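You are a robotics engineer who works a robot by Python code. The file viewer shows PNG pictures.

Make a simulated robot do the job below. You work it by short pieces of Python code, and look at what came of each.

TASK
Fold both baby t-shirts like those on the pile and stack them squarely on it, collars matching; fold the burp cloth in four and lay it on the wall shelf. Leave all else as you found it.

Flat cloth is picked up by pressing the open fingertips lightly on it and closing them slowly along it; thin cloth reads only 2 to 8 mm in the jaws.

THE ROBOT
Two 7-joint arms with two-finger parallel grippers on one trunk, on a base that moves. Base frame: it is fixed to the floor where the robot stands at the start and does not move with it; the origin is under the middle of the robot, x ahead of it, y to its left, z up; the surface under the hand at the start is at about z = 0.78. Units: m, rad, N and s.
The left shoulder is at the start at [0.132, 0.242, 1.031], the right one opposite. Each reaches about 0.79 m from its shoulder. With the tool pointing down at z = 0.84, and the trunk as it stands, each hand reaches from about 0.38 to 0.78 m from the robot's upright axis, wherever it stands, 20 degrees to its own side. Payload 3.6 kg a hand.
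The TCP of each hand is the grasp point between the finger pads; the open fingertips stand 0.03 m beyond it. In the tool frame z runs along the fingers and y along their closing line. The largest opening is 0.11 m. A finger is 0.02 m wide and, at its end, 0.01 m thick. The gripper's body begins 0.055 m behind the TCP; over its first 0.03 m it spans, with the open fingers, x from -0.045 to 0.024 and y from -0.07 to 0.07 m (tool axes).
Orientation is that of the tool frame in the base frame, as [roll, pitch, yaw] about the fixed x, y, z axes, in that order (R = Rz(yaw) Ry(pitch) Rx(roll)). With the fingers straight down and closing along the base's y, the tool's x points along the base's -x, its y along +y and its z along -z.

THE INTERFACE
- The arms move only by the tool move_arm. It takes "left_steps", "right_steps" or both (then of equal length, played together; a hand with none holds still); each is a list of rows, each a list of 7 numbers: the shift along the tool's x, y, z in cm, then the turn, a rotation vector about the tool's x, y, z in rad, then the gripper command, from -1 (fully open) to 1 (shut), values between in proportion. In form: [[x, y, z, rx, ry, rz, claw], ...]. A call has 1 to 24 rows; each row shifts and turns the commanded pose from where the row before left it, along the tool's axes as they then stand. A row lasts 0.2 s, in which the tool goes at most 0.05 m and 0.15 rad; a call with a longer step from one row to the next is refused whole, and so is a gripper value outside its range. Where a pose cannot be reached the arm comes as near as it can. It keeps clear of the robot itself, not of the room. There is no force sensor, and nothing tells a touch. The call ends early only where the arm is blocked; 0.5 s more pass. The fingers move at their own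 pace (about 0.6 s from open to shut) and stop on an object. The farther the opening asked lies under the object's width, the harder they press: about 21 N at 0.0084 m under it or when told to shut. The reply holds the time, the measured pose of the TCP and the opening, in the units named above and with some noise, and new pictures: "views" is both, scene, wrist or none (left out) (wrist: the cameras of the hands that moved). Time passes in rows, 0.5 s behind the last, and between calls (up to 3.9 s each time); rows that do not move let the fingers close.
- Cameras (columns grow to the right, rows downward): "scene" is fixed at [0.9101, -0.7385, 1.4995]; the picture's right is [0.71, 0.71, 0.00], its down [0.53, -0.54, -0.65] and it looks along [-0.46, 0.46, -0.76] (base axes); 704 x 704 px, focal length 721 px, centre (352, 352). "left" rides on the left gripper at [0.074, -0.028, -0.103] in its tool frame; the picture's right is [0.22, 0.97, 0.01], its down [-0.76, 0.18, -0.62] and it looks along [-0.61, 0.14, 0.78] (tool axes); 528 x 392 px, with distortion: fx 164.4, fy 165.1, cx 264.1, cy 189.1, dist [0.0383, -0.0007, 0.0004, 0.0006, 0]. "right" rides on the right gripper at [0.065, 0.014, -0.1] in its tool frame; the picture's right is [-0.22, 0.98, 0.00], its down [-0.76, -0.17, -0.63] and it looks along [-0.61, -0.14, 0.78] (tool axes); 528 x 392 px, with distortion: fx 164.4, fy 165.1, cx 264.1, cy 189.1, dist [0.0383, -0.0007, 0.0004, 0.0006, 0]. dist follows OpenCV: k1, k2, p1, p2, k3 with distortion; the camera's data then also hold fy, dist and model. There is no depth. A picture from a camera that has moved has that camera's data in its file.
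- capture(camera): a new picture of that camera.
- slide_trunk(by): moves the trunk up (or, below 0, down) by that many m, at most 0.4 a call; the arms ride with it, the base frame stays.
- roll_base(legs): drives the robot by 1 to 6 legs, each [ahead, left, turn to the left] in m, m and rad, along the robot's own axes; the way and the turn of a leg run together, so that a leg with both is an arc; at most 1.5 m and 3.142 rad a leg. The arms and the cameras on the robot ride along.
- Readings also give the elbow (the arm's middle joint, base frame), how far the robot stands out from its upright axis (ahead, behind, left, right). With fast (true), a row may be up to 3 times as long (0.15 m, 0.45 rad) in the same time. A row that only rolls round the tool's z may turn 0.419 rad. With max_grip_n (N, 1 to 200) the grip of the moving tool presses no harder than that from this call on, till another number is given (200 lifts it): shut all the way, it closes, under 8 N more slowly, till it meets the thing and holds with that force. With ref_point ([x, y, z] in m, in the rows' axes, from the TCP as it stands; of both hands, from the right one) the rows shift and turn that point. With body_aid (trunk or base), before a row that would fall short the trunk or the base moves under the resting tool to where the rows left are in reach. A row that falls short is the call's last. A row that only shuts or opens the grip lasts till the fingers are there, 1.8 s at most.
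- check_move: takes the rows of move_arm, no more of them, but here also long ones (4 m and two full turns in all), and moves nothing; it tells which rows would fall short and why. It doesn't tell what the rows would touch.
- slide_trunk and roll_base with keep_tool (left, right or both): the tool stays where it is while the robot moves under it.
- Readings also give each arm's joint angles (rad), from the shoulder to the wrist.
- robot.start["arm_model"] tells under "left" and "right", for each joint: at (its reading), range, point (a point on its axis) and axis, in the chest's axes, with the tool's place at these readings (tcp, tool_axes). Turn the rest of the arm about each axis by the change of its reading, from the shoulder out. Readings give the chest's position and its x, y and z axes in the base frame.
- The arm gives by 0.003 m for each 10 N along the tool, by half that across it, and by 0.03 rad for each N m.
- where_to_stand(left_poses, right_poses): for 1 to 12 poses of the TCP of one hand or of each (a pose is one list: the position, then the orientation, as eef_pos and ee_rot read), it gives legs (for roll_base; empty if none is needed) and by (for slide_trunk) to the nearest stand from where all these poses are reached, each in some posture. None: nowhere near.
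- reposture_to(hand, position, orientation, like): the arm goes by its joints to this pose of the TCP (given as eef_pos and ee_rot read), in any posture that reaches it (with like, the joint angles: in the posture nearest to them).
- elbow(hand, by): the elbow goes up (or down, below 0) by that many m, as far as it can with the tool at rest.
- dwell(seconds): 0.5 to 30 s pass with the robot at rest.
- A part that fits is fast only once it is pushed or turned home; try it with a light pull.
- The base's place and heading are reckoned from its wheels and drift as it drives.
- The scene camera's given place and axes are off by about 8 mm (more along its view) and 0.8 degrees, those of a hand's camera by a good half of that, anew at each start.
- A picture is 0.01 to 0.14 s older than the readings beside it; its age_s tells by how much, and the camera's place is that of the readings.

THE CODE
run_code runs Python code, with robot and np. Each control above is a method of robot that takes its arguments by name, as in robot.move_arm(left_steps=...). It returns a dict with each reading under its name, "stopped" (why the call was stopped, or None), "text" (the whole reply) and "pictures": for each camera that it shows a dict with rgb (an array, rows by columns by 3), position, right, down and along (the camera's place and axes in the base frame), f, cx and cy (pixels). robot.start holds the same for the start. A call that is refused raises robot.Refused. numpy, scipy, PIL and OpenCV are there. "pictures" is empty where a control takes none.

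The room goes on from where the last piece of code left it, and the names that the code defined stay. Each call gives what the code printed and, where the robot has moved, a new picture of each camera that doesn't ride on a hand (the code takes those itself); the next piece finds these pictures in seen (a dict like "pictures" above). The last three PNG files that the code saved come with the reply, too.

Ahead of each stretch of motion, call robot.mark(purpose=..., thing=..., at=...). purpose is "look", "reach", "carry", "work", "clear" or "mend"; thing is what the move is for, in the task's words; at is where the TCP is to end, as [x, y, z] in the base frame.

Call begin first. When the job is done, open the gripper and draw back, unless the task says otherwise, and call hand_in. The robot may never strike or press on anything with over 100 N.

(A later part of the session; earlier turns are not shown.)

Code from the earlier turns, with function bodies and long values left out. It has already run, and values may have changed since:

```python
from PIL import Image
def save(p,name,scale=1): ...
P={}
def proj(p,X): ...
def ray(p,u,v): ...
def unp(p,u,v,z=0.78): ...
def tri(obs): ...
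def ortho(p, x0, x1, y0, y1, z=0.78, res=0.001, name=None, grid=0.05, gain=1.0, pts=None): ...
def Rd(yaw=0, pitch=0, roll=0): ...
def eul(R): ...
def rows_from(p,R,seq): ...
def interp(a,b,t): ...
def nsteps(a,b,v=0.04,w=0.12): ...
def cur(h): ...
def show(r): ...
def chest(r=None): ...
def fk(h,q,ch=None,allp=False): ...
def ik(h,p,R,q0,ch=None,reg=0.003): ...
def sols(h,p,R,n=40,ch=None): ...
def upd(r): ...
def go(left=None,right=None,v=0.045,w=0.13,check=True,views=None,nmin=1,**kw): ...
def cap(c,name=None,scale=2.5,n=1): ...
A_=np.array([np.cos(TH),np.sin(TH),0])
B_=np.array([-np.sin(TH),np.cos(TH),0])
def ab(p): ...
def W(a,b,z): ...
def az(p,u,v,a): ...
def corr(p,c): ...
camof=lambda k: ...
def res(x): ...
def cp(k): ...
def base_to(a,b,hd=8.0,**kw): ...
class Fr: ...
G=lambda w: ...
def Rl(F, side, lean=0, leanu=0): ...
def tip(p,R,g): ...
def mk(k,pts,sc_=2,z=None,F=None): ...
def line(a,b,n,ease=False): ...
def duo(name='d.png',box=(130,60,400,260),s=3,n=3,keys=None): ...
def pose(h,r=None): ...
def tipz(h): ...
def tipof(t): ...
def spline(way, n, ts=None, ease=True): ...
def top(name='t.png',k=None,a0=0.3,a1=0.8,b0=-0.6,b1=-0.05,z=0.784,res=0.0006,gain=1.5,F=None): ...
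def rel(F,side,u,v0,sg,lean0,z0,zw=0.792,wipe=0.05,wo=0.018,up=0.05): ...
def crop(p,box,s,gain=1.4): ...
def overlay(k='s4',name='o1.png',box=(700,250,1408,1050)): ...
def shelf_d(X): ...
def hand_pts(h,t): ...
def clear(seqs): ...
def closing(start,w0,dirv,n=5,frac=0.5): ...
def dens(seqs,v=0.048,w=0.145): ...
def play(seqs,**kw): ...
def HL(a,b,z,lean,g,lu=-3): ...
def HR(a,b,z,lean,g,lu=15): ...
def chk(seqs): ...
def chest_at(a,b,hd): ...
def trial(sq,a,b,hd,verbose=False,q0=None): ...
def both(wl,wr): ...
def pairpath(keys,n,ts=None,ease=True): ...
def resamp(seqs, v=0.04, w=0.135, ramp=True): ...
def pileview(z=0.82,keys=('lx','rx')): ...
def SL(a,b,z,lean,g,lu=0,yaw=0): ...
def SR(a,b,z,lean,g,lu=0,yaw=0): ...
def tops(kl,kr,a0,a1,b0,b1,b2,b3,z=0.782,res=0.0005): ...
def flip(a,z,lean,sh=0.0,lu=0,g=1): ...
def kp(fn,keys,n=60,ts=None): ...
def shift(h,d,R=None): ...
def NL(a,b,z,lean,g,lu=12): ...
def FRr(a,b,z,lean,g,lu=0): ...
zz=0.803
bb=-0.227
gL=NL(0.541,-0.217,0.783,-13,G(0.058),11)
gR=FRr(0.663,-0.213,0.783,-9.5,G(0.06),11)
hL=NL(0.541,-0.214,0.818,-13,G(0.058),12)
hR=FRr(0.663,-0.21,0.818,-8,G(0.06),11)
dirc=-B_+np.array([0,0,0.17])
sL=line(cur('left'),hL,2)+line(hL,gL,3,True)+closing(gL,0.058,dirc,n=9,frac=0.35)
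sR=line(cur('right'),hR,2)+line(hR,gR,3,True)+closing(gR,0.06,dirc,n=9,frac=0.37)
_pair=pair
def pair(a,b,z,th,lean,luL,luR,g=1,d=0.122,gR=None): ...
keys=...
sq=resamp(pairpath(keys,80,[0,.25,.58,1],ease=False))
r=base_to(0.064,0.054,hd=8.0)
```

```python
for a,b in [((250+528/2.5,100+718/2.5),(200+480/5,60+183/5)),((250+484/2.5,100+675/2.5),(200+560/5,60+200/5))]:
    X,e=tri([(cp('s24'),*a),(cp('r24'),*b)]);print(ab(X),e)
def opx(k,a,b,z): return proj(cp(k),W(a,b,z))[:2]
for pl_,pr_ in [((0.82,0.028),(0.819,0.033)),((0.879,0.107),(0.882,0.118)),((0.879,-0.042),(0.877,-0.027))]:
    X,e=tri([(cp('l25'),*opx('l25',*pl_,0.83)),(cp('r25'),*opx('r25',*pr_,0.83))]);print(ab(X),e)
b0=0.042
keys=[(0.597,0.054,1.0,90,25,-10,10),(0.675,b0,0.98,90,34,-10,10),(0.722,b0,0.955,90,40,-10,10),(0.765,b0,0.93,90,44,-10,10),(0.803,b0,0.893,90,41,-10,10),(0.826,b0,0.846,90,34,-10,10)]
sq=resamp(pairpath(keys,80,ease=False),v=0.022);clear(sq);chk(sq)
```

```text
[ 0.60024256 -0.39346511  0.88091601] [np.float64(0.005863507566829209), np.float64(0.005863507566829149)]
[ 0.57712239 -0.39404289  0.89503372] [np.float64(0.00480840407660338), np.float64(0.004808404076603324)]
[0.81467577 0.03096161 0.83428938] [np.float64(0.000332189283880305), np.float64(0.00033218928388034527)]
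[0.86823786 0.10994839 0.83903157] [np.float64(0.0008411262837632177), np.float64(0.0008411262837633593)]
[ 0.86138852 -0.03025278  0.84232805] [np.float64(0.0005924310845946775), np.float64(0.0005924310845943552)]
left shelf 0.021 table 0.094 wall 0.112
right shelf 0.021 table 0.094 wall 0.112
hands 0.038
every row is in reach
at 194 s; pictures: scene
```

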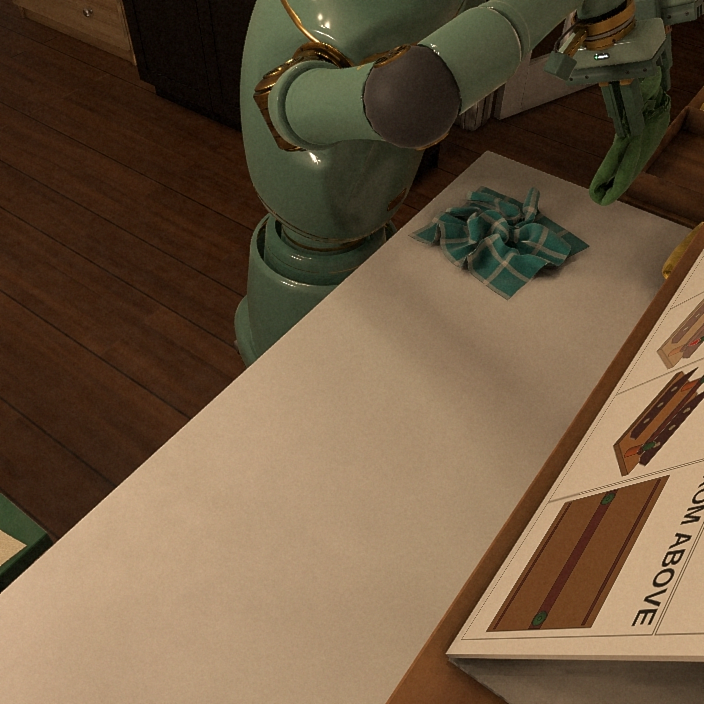

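```python
keys=[(0.597,0.054,1.0,90,25,-10,10),(0.675,b0,0.98,90,33,-10,10),(0.722,b0,0.953,90,38,-10,10),(0.758,b0,0.93,90,41,-10,10),(0.788,b0,0.897,90,38,-10,10),(0.802,b0,0.864,90,33,-10,10)]
sq=resamp(pairpath(keys,80,ease=False),v=0.02);clear(sq)
robot.mark(purpose='carry',thing='folded green t-shirt onto the pile',at=sq['left'][-1][0].tolist())
r=play(sq);show(r);pileview(0.84)
```

```text
left shelf 0.019 table 0.113 wall 0.136
right shelf 0.019 table 0.113 wall 0.136
hands 0.04
left [0.7628 0.2157 0.8892] [2.564 0.172 1.714] w 0.0046 elb [0.457 0.414 0.949] q [ 1.73  0.26 -1.09  1.37  1.44 -1.79 -0.02]
right [0.7814 0.0861 0.8889] [-2.564  0.171 -1.429] w 0.0076 elb [ 0.546 -0.21   1.018] q [ 2.    0.39 -1.51  1.42  1.61 -1.48  0.  ]
t 198.0 stopped None base [0.0596, 0.0524, 0.156] trunk [-0.117, 0.646] chest [0.1827, 0.0717, 1.0039]
[0.80179167 0.10319655 0.86443747] [ 0.80214921 -0.01917535  0.86413318]
at 198 s; pictures: scene, d.png, t.png
```

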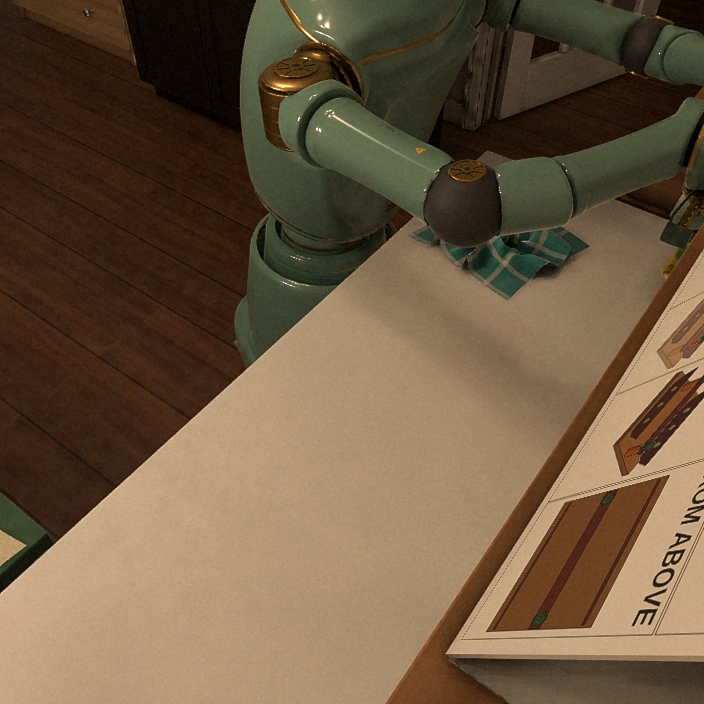

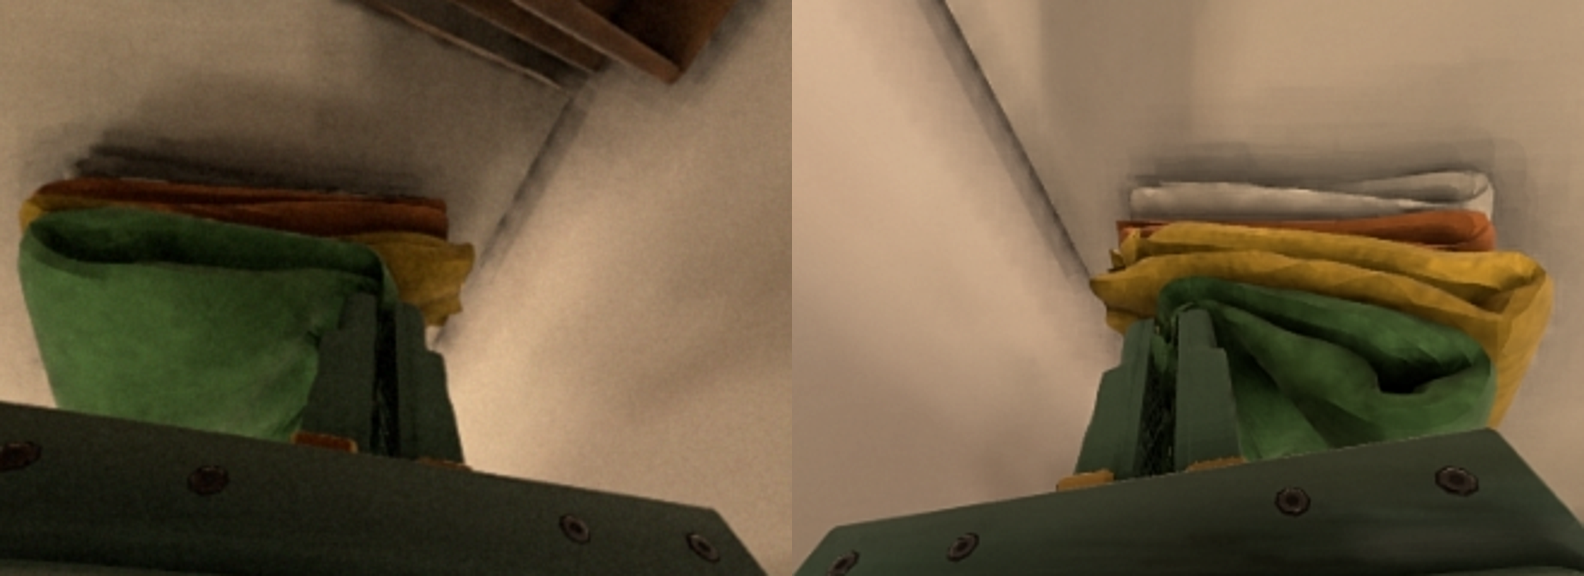

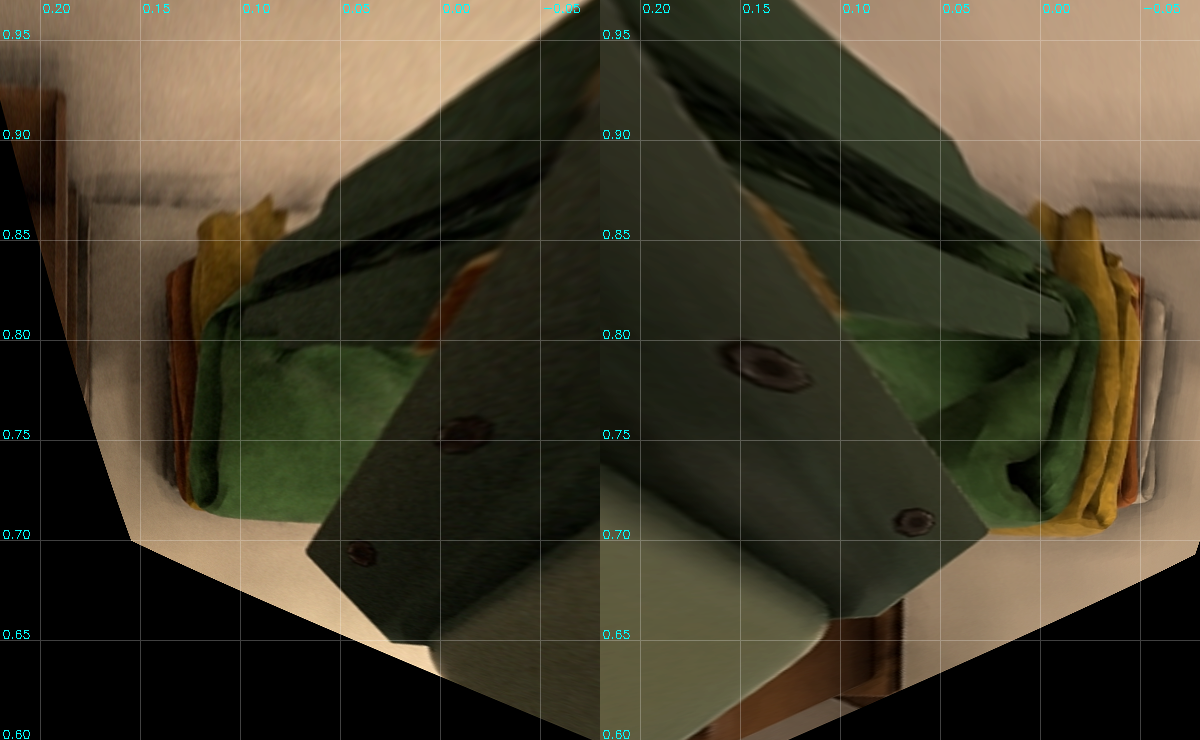

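```python
b0=0.039
sq=both([],[])
for k,w in [((0.808,b0,0.862,90,33,-10,10),0.0),((0.814,b0,0.864,90,33,-10,10),0.016),((0.823,b0,0.869,90,34,-10,10),0.028),((0.834,b0,0.872,90,37,-10,10),0.03),((0.845,b0,0.876,90,41,-10,10),0.03),((0.848,b0,0.888,90,46,-10,10),0.03),((0.83,b0,0.902,90,48,-10,10),0.03),((0.795,b0,0.915,90,46,-10,10),0.03),((0.76,b0,0.925,90,42,-10,10),0.03)]:
    l,r_=pair(*k,g=G(w));sq['left'].append(l);sq['right'].append(r_)
robot.mark(purpose='clear',thing='folded green t-shirt',at=sq['left'][-1][0].tolist())
clear(sq);r=play(sq);show(r);pileview(0.85,keys=('l26','r26'))
```

```text
left shelf 0.008 table 0.111 wall 0.09
right shelf 0.008 table 0.111 wall 0.09
hands 0.035
left [0.7186 0.2063 0.9466] [2.403 0.18  1.707] w 0.03 elb [0.45  0.437 0.962] q [ 1.77  0.34 -1.07  1.68  1.44 -1.95  0.24]
right [0.7367 0.0773 0.9467] [-2.407  0.175 -1.431] w 0.0297 elb [ 0.536 -0.241  1.05 ] q [ 2.11  0.49 -1.52  1.73  1.55 -1.58  0.27]
t 200.4 stopped None base [0.0597, 0.0524, 0.156] trunk [-0.117, 0.646] chest [0.1834, 0.0717, 1.0033]
[0.76050177 0.10024208 0.92477588] [ 0.76039646 -0.02210149  0.92477692]
at 200 s; pictures: scene, d.png, t.png
```

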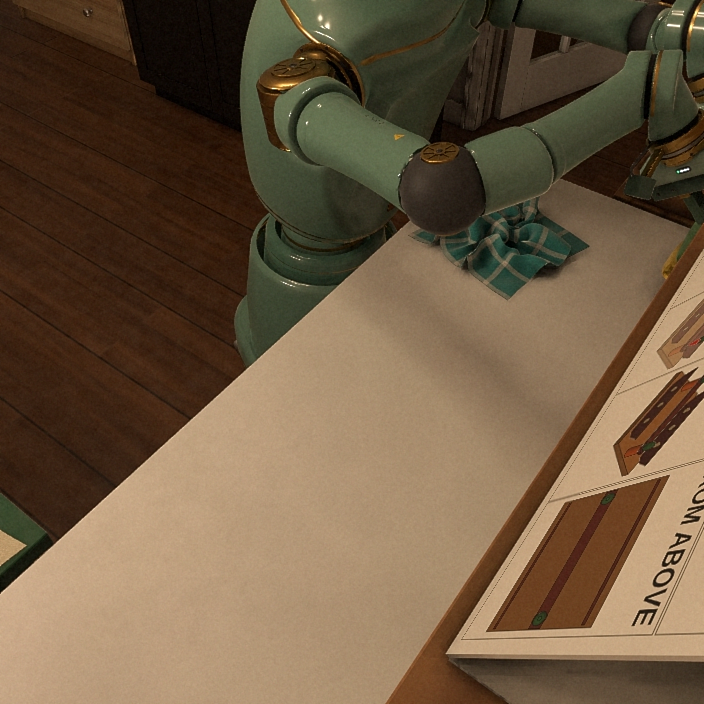

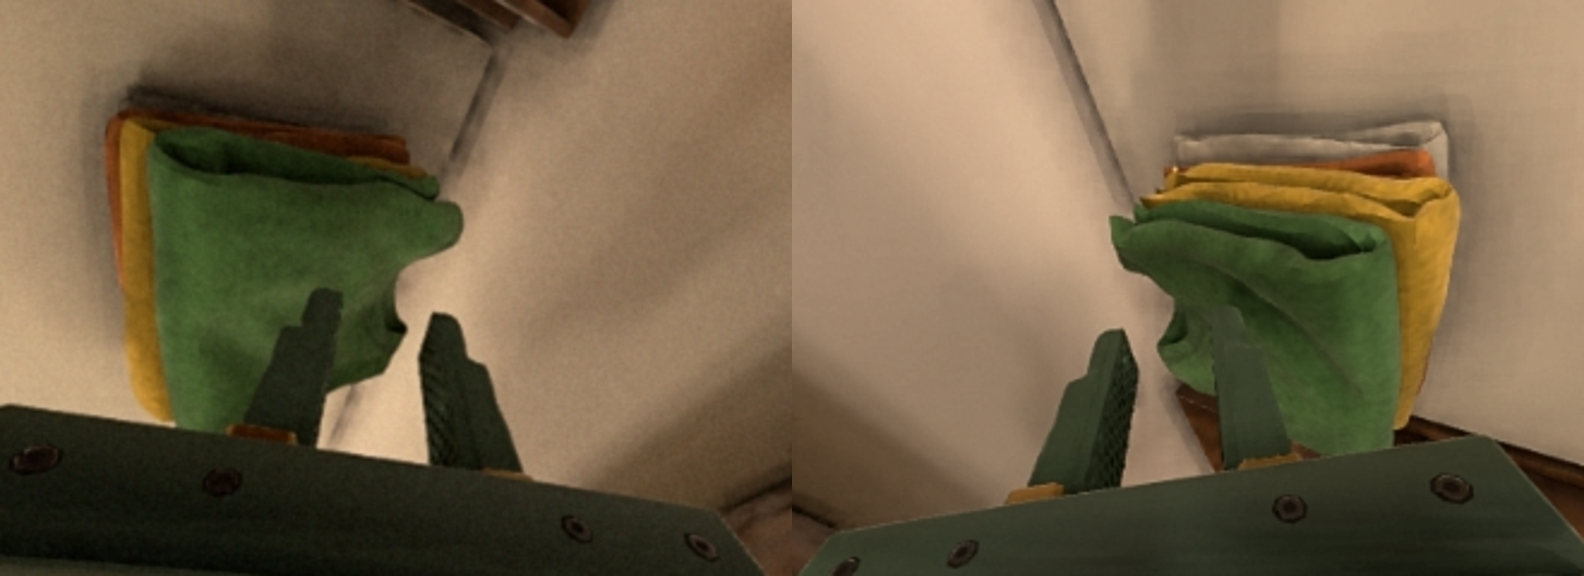

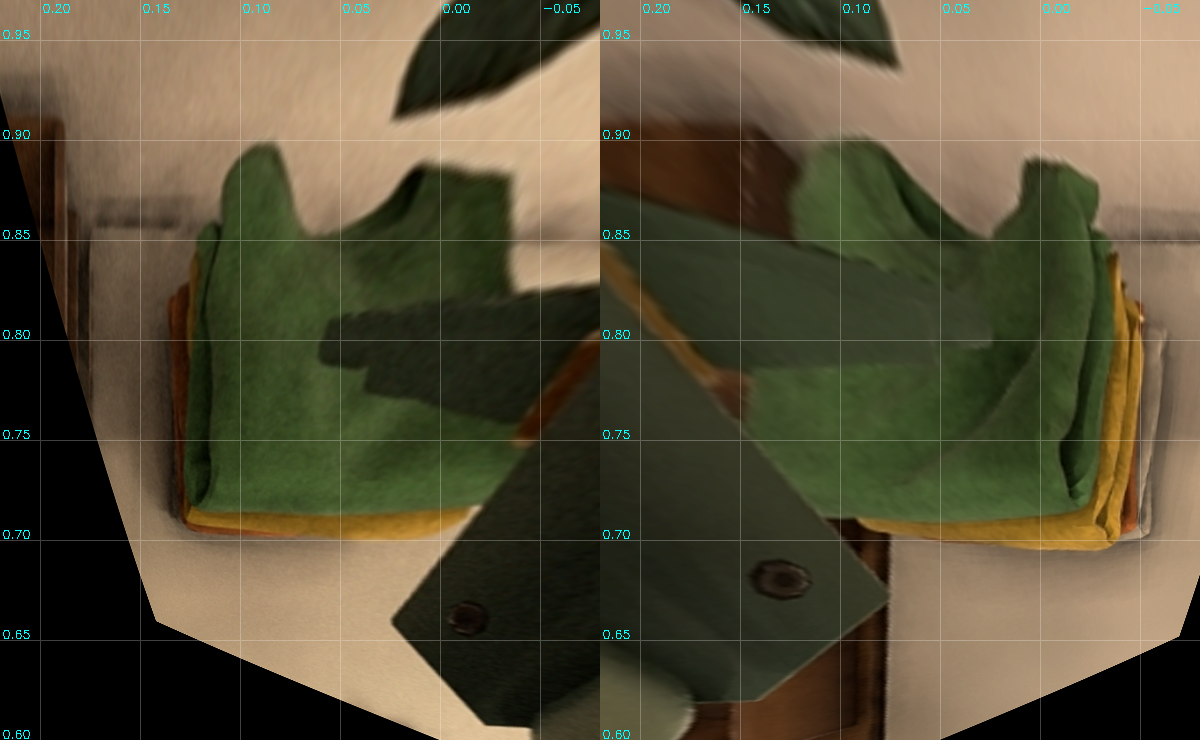

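```python
for pl_,pr_ in [((0.897,0.088),(0.90,0.092)),((0.885,0.010),(0.889,0.005)),((0.883,-0.035),(0.877,-0.027)),((0.85,0.06),(0.85,0.03))]:
    X,e=tri([(cp('l26'),*opx('l26',*pl_,0.85)),(cp('r26'),*opx('r26',*pr_,0.85))]);print(ab(X).round(3),np.round(e,4))
Image.fromarray(np.hstack([crop(P['l26'],(130,50,310,210),4.4,1.6),crop(P['r26'],(220,50,400,210),4.4,1.6)])).save('c.png')
```

```text
[0.896 0.089 0.852] [0.0007 0.0007]
[0.891 0.006 0.848] [0.0012 0.0012]
[ 0.875 -0.028  0.853] [0.0017 0.0017]
[0.872 0.046 0.833] [0.0005 0.0005]
at 200 s; pictures: c.png
```

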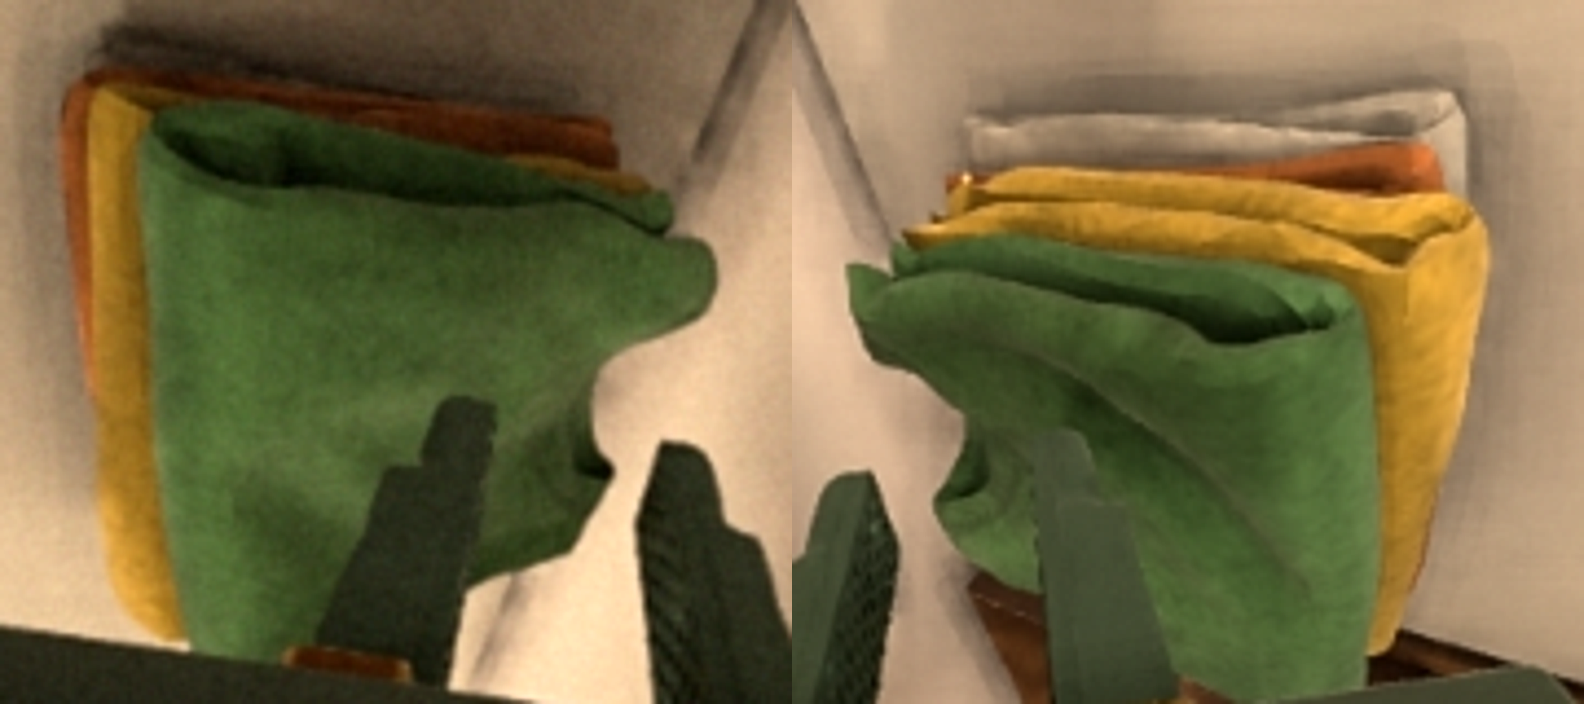

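```python
for n,k,uv,z in [('g nl','l26',(142,130),.846),('y nl','l26',(90,95),.823),('o nl','l26',(65,90),.805),('g nr','r26',(1358-792,305),.846),('y nr','r26',(1483-792,220),.823),('o nr','r26',(1436-792,155),.805),
 ('g fl hem','l26',(668,205),.84),('o fl','l26',(612,125),.808),('g fr hem','r26',(895-792,258),.84),('y fr','r26',(908-792,236),.832),('o fr','r26',(947-792,175),.808)]:
    o=(130,50) if k[0]=='l' else (220,50);print(n,ab(unp(cp(k),o[0]+uv[0]/4.4,o[1]+uv[1]/4.4,z)).round(3))
a=top(None,'s4',0.3,0.65,-0.2,0.15,z=0.782,res=0.0005,gain=1.8);b=top(None,'l0',0.3,0.65,-0.2,0.15,z=0.782,res=0.0005,gain=1.6)
Image.fromarray(np.hstack([a,b])).save('t.png')
Image.fromarray(crop(P['s1'],(395,170,605,315),6,1.9)).save('c.png')
Image.fromarray(np.hstack([crop(P['l10'],(0,40,220,200),3.6,1.6),crop(P['r25'],(308,0,528,160),3.6,1.6)])).save('c2.png')
```

```text
g nl [0.717 0.12  0.846]
y nl [0.717 0.115 0.823]
o nl [0.718 0.109 0.805]
g nr [ 0.717 -0.017  0.846]
y nr [ 0.704 -0.021  0.823]
o nr [ 0.719 -0.026  0.805]
g fl hem [0.868 0.114 0.84 ]
o fl [0.867 0.122 0.808]
g fr hem [ 0.865 -0.025  0.84 ]
y fr [ 0.864 -0.028  0.832]
o fr [ 0.864 -0.035  0.808]
at 200 s; pictures: t.png, c.png, c2.png
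```

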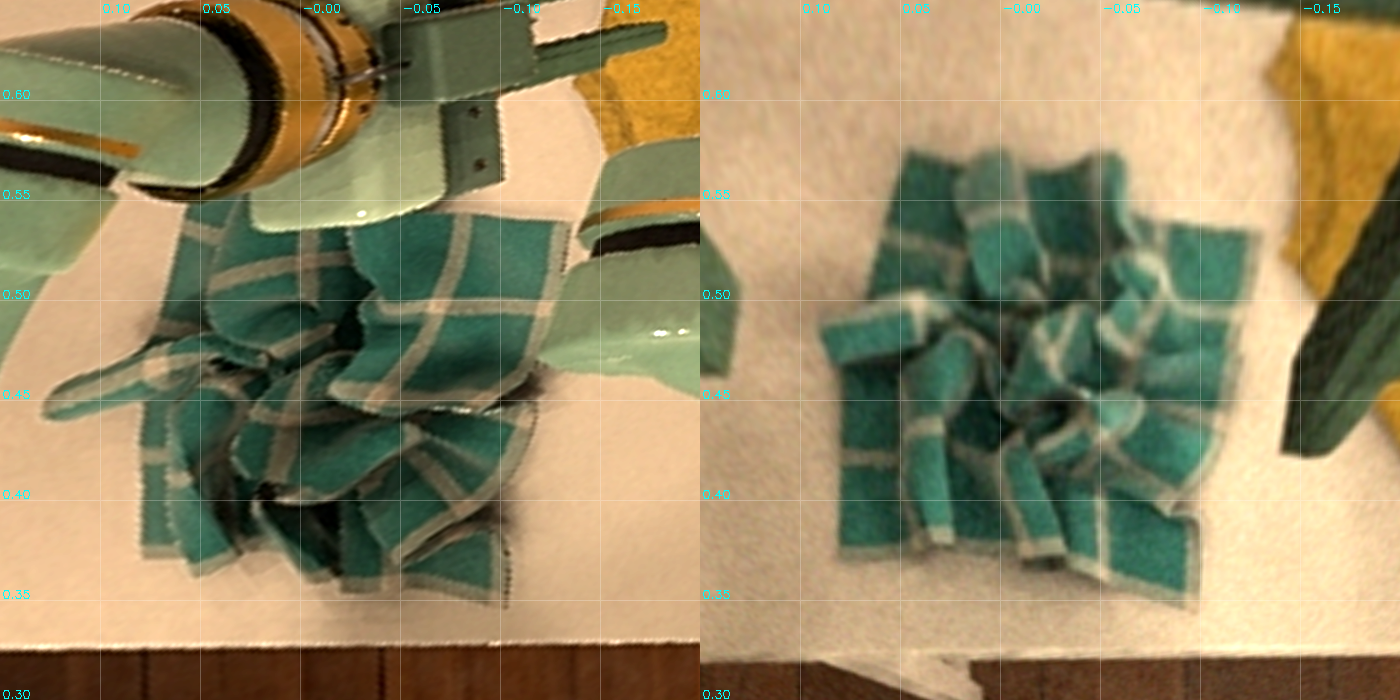

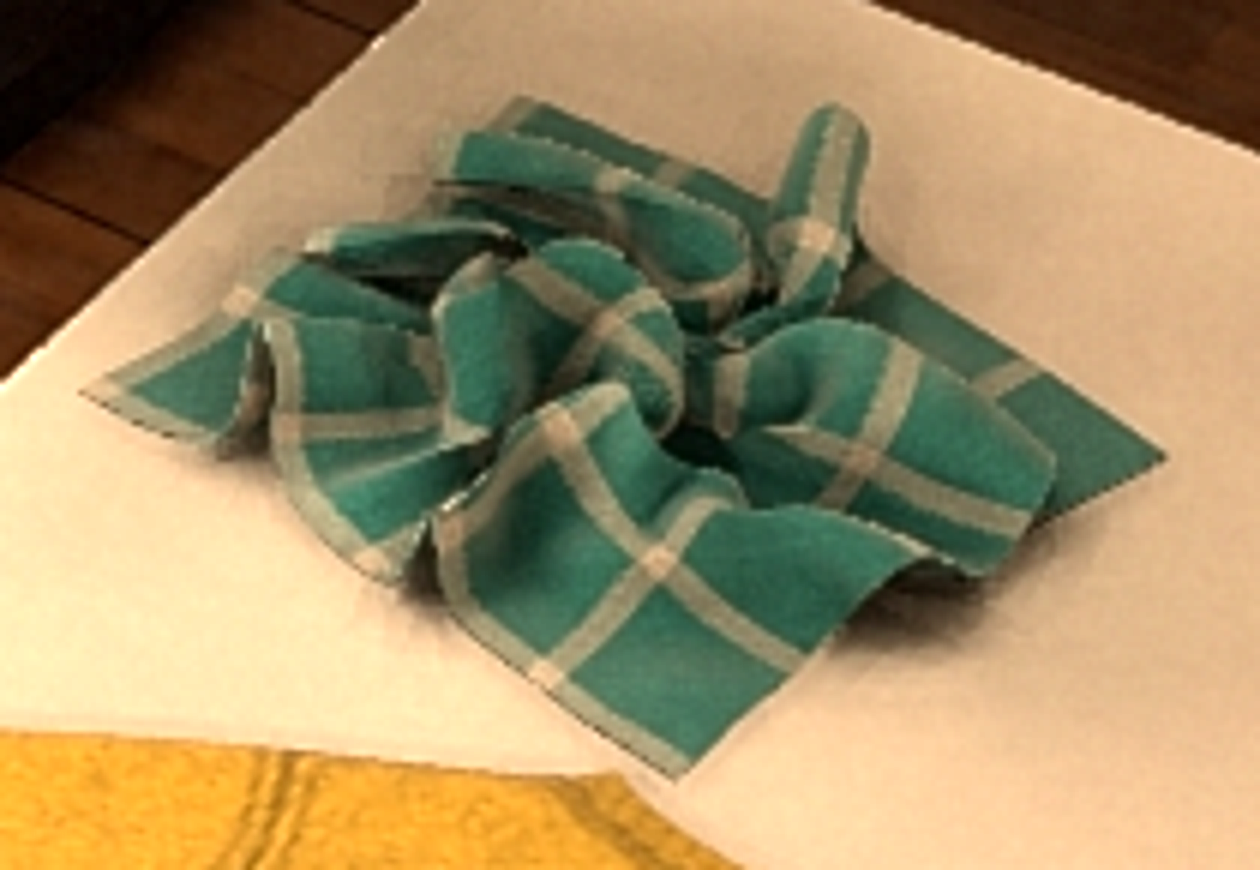

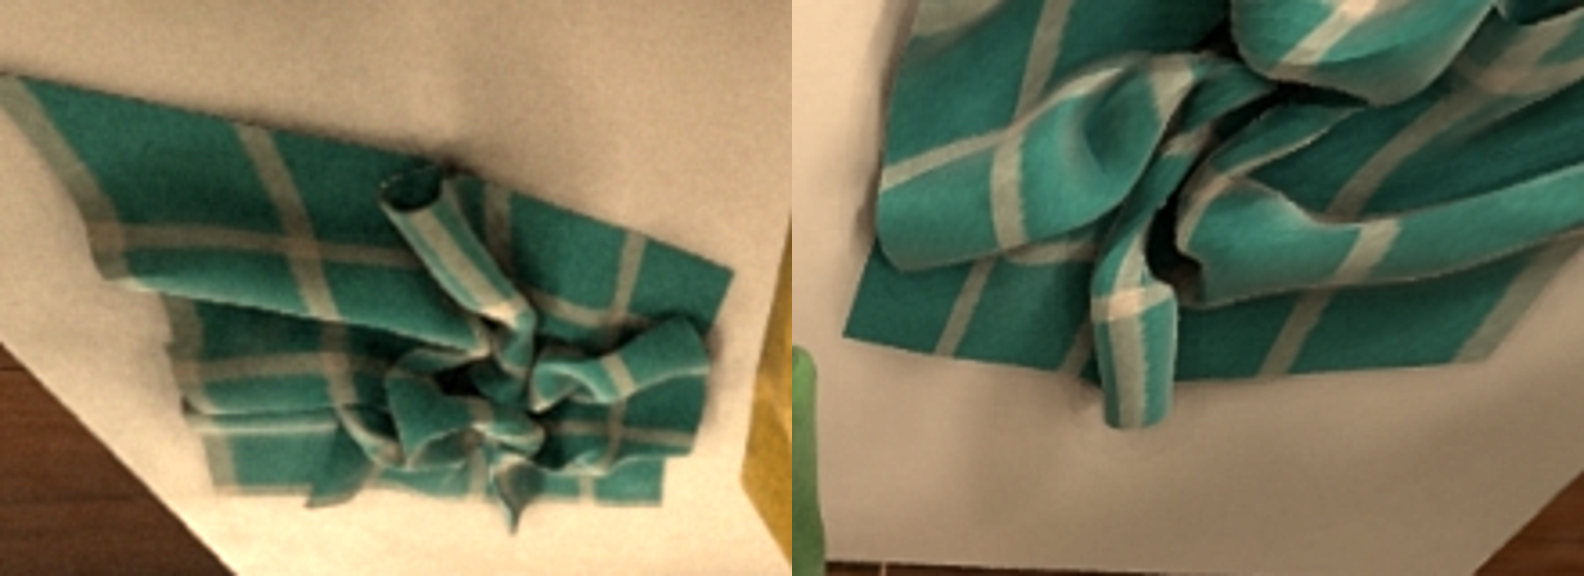

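```python
hL=SL(0.558,0.028,0.845,0,G(0.028),-4,-10);hR=SR(0.522,-0.13,0.845,0,G(0.028),0,-7)
robot.mark(purpose='reach',thing='burp cloth, far corners',at=hL[0].tolist())
sq=resamp(both(spline([cur('left'),SL(0.67,0.075,0.925,26,G(0.028),-8,-3),SL(0.59,0.04,0.885,8,G(0.028),-5,-8),hL],40,ease=False),spline([cur('right'),SR(0.66,-0.055,0.925,26,G(0.028),7,-2),SR(0.56,-0.11,0.885,8,G(0.028),2,-6),hR],40,ease=False)))
clear(sq);r=play(sq);show(r)
tops('l27','r27',0.42,0.64,-0.06,0.12,-0.2,-0.02,z=0.780,res=0.0003);duo(box=(100,20,430,260),s=2.4)
```

```text
left shelf 0.035 table 0.149 wall 0.195
right shelf 0.036 table 0.151 wall 0.197
hands 0.043
left [0.5472 0.107  0.876 ] [-3.135  0.068  1.532] w 0.0281 elb [0.468 0.389 0.998] q [ 1.92  0.18 -1.33  1.72  2.37 -2.17  0.54]
right [ 0.5342 -0.056   0.8765] [ 3.141e+00  2.000e-03 -1.553e+00] w 0.0278 elb [ 0.485 -0.342  1.069] q [ 2.27  0.84 -1.7   2.21  2.41 -1.86  0.5 ]
t 202.6 stopped None base [0.0596, 0.0524, 0.156] trunk [-0.117, 0.646] chest [0.1827, 0.0717, 1.0038]
[0.5562 0.0278 0.8461] [ 0.5212 -0.1297  0.8465]
at 203 s; pictures: scene, t2.png, d.png
```

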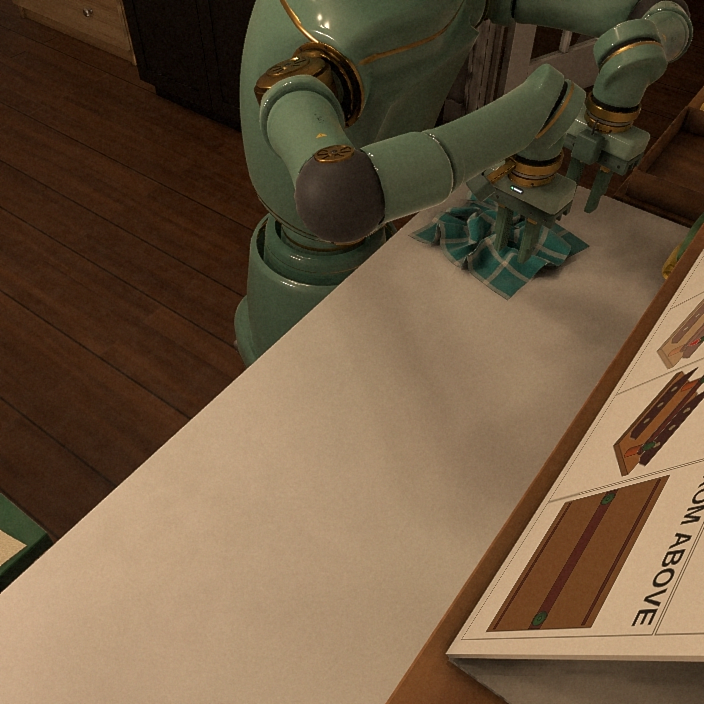

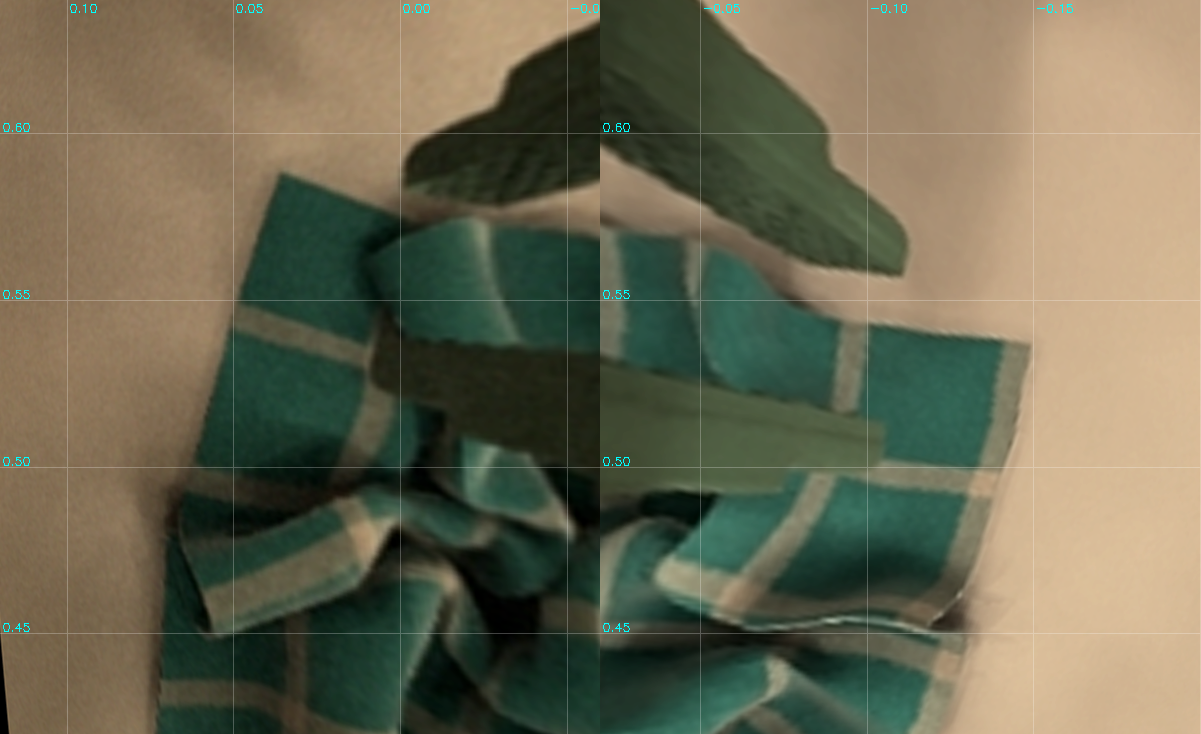

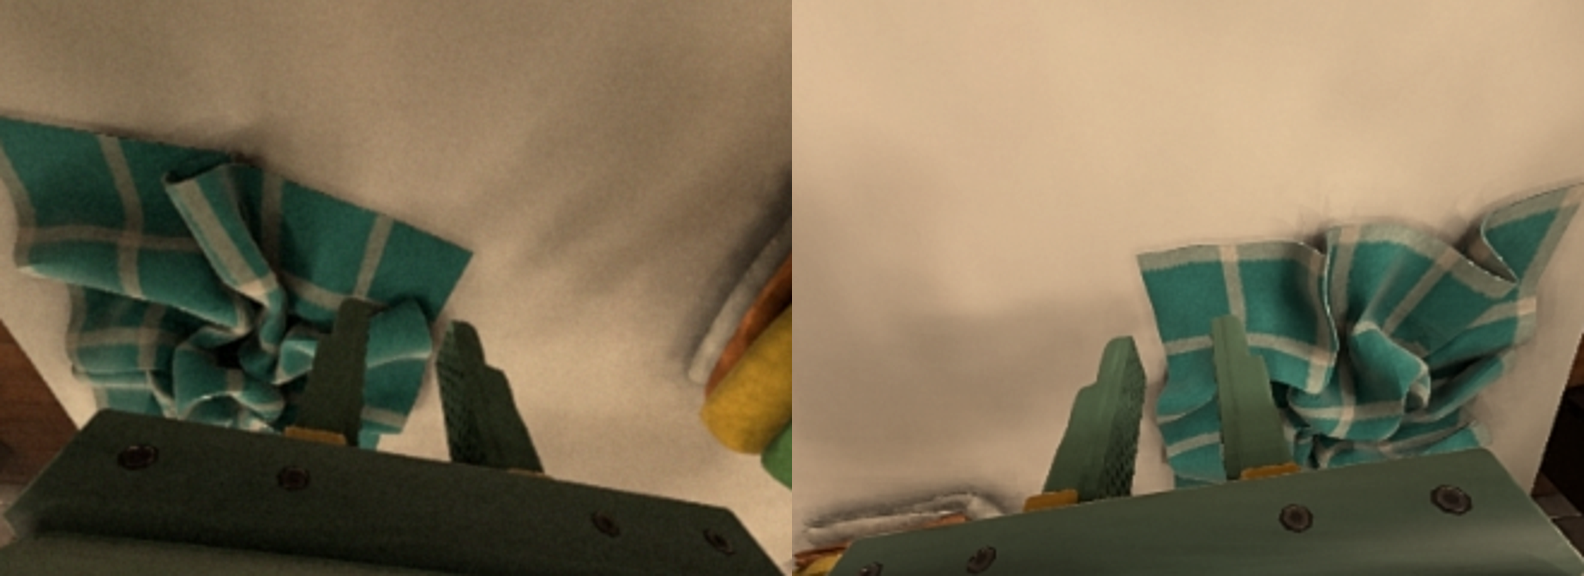

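```python
gL=SL(0.5665,0.0315,0.7762,0,G(0.026),-3,-18);gR=SR(0.5197,-0.1355,0.7762,0,G(0.026),0,-8)
hL=SL(0.5665,0.034,0.80,0,G(0.026),-3,-18);hR=SR(0.5197,-0.1355,0.80,0,G(0.026),0,-8)
sq=both(line(cur('left'),hL,2)+line(hL,gL,3,True)+closing(gL,0.026,A_,n=6,frac=0.0),line(cur('right'),hR,2)+line(hR,gR,3,True)+closing(gR,0.026,A_,n=6,frac=0.0))
r=play(sq,press=('left','right'));print(ab(tipz('left')),ab(tipz('right')),r['left_grip_width'],r['right_grip_width'])
robot.mark(purpose='work',thing='burp cloth, lift and spread it',at=SL(0.53,0.08,1.1,28,1)[0].tolist())
if min(r['left_grip_width'],r['right_grip_width'])>0.001:
    sq=resamp(both(spline([cur('left'),SL(0.565,0.04,0.82,0,1,-2,-14),SL(0.55,0.068,0.89,8,1,0,-5)],30,ease=False),spline([cur('right'),SR(0.524,-0.142,0.82,0,1,0,-6),SR(0.535,-0.165,0.89,8,1,0,-3)],30,ease=False)),v=0.025);r=play(sq);show(r)
duo(box=(64,20,464,300),s=2);P['sx']=cap('scene',n=3);Image.fromarray(crop(P['sx'],(380,110,660,340),4.5,1.8)).save('c.png')
```

```text
[0.56658727 0.03223609 0.7799442 ] [ 0.51908494 -0.13450161  0.78150041] 0.0 0.0092
at 207 s; pictures: scene, d.png, c.png
```

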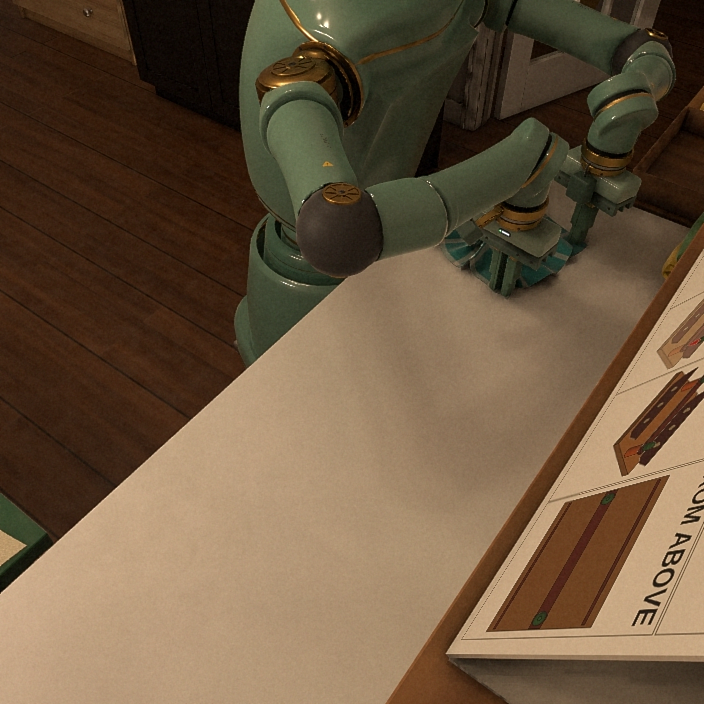

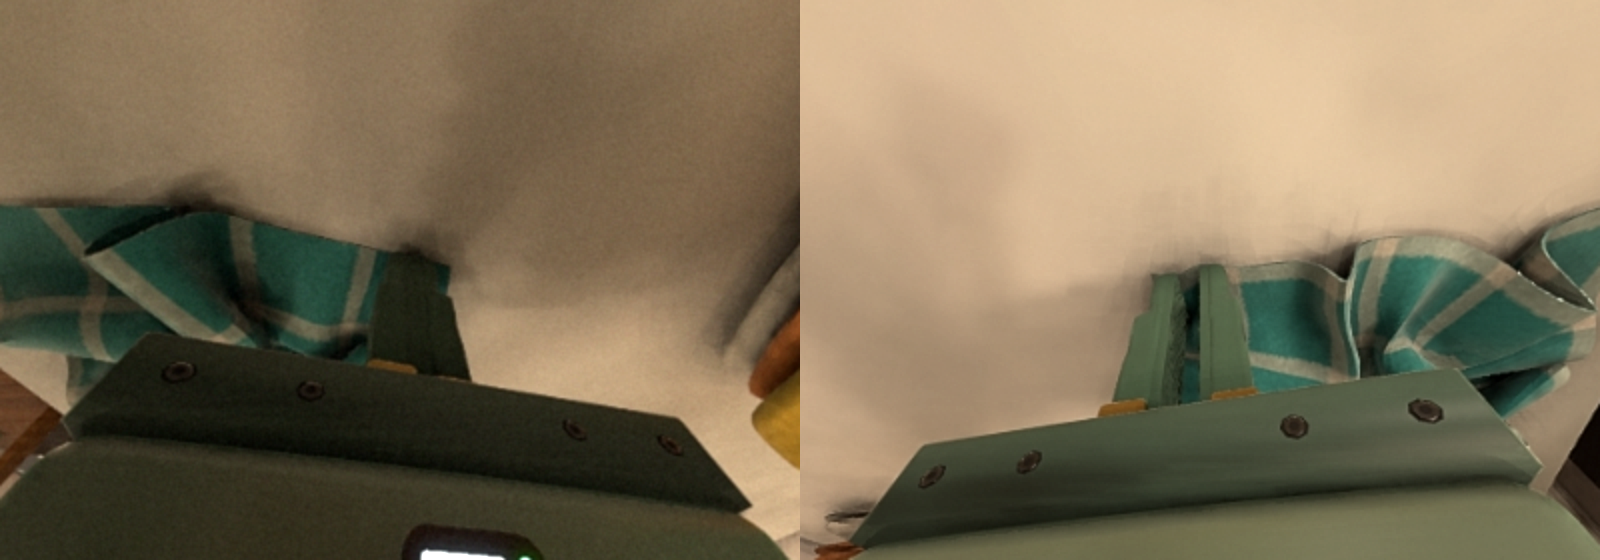

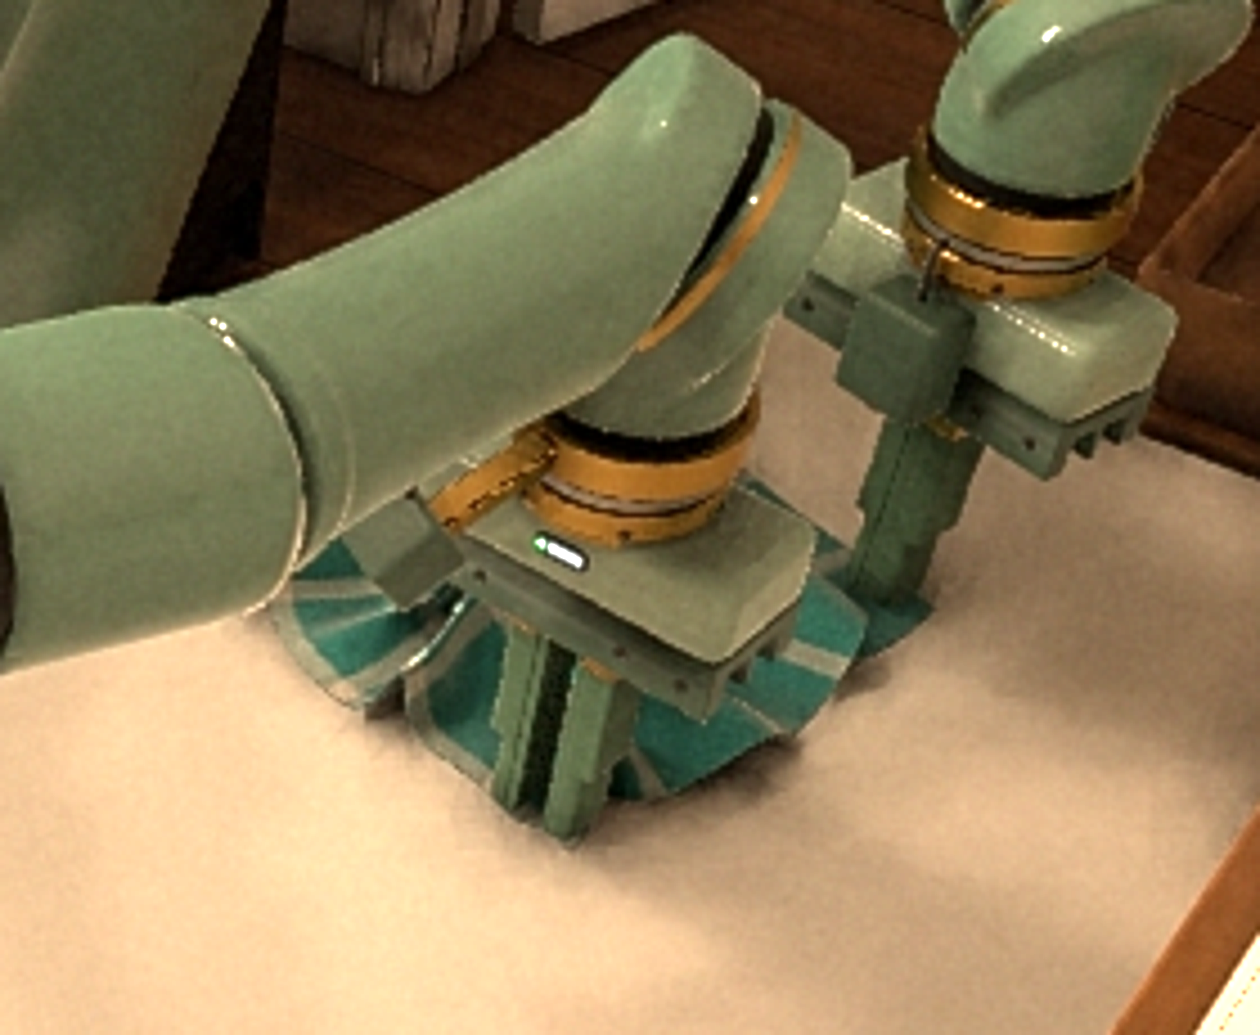

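```python
print(ab(unp(cp('lx'),64+450/2,20+266/2,0.78)))
e1=np.array([0.951,-0.309]);e2=np.array([0.309,0.951])
c=np.array([0.5665,0.0315])-0.005*e1-0.006*e2
gL=SL(*c,0.7762,0,G(0.034),0,-18);hL=SL(*c,0.792,0,G(0.034),0,-18)
robot.mark(purpose='mend',thing='burp cloth, far left corner',at=gL[0].tolist())
s=[SL(0.5665,0.0315,0.787,0,1,-2,-18),(hL[0],hL[1],G(0.025)),hL]+line(hL,gL,3,True)+closing(gL,0.034,A_,n=7,frac=0.0)
r=play({'left':s},press=('left',));print(ab(tipz('left')),r['left_grip_width'],r['right_grip_width'])
duo()
```

```text
[0.58464953 0.03607325 0.78      ]
[0.55988586 0.02793299 0.7796006 ] 0.0024 0.0092
at 211 s; pictures: scene, d.png
```

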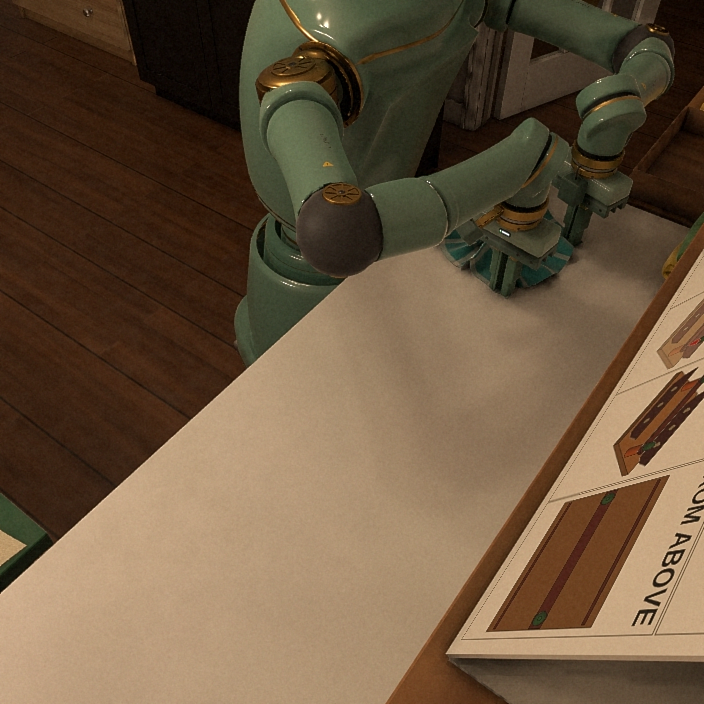

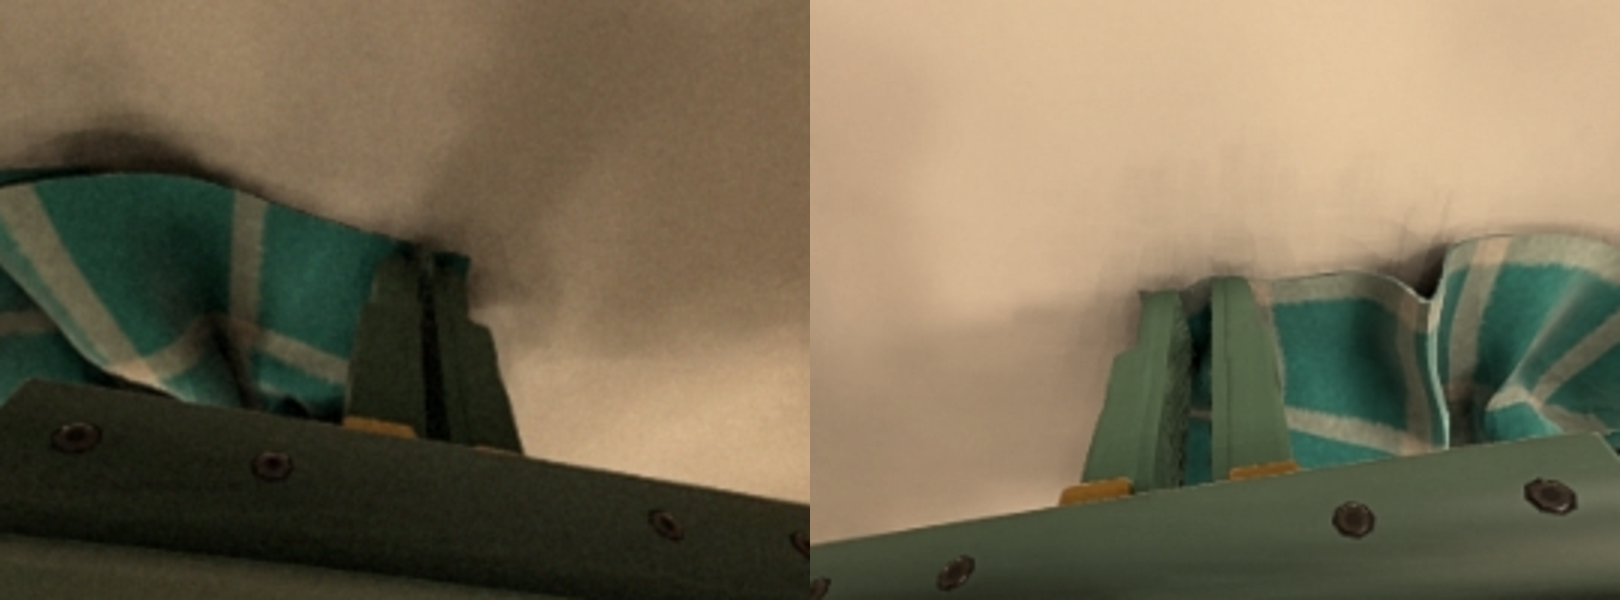

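```python
robot.mark(purpose='work',thing='burp cloth, lift and spread it',at=SL(0.55,0.068,0.89,8,1)[0].tolist())
l0=shift('left',[0,0,0.002]);r0=shift('right',[0,0,0.0035])
sq=resamp(both(spline([cur('left'),SL(0.558,0.037,0.82,0,1,0,-14),SL(0.55,0.066,0.89,8,1,0,-5)],30,ease=False),spline([cur('right'),SR(0.524,-0.142,0.82,0,1,0,-6),SR(0.535,-0.165,0.89,8,1,0,-3)],30,ease=False)),v=0.025)
sq=both([l0,l0]+sq['left'],[r0,r0]+sq['right']);r=play(sq);show(r)
duo(box=(64,20,464,300),s=2);P['sx']=cap('scene',n=3);Image.fromarray(crop(P['sx'],(380,110,660,340),4.5,1.8)).save('c.png')
```

```text
left [0.5314 0.1422 0.9198] [3.009 0.    1.625] w 0.0024 elb [0.454 0.42  1.05 ] q [ 2.09  0.29 -1.37  1.89  2.42 -2.17  0.7 ]
right [ 0.5487 -0.0888  0.9189] [-3.009e+00 -2.000e-03 -1.487e+00] w 0.0024 elb [ 0.457 -0.371  1.08 ] q [ 2.37  0.96 -1.65  2.24  2.44 -1.96  0.41]
t 213.4 stopped None base [0.0596, 0.0524, 0.156] trunk [-0.117, 0.646] chest [0.1825, 0.0715, 1.0039]
at 213 s; pictures: scene, d.png, c.png
```

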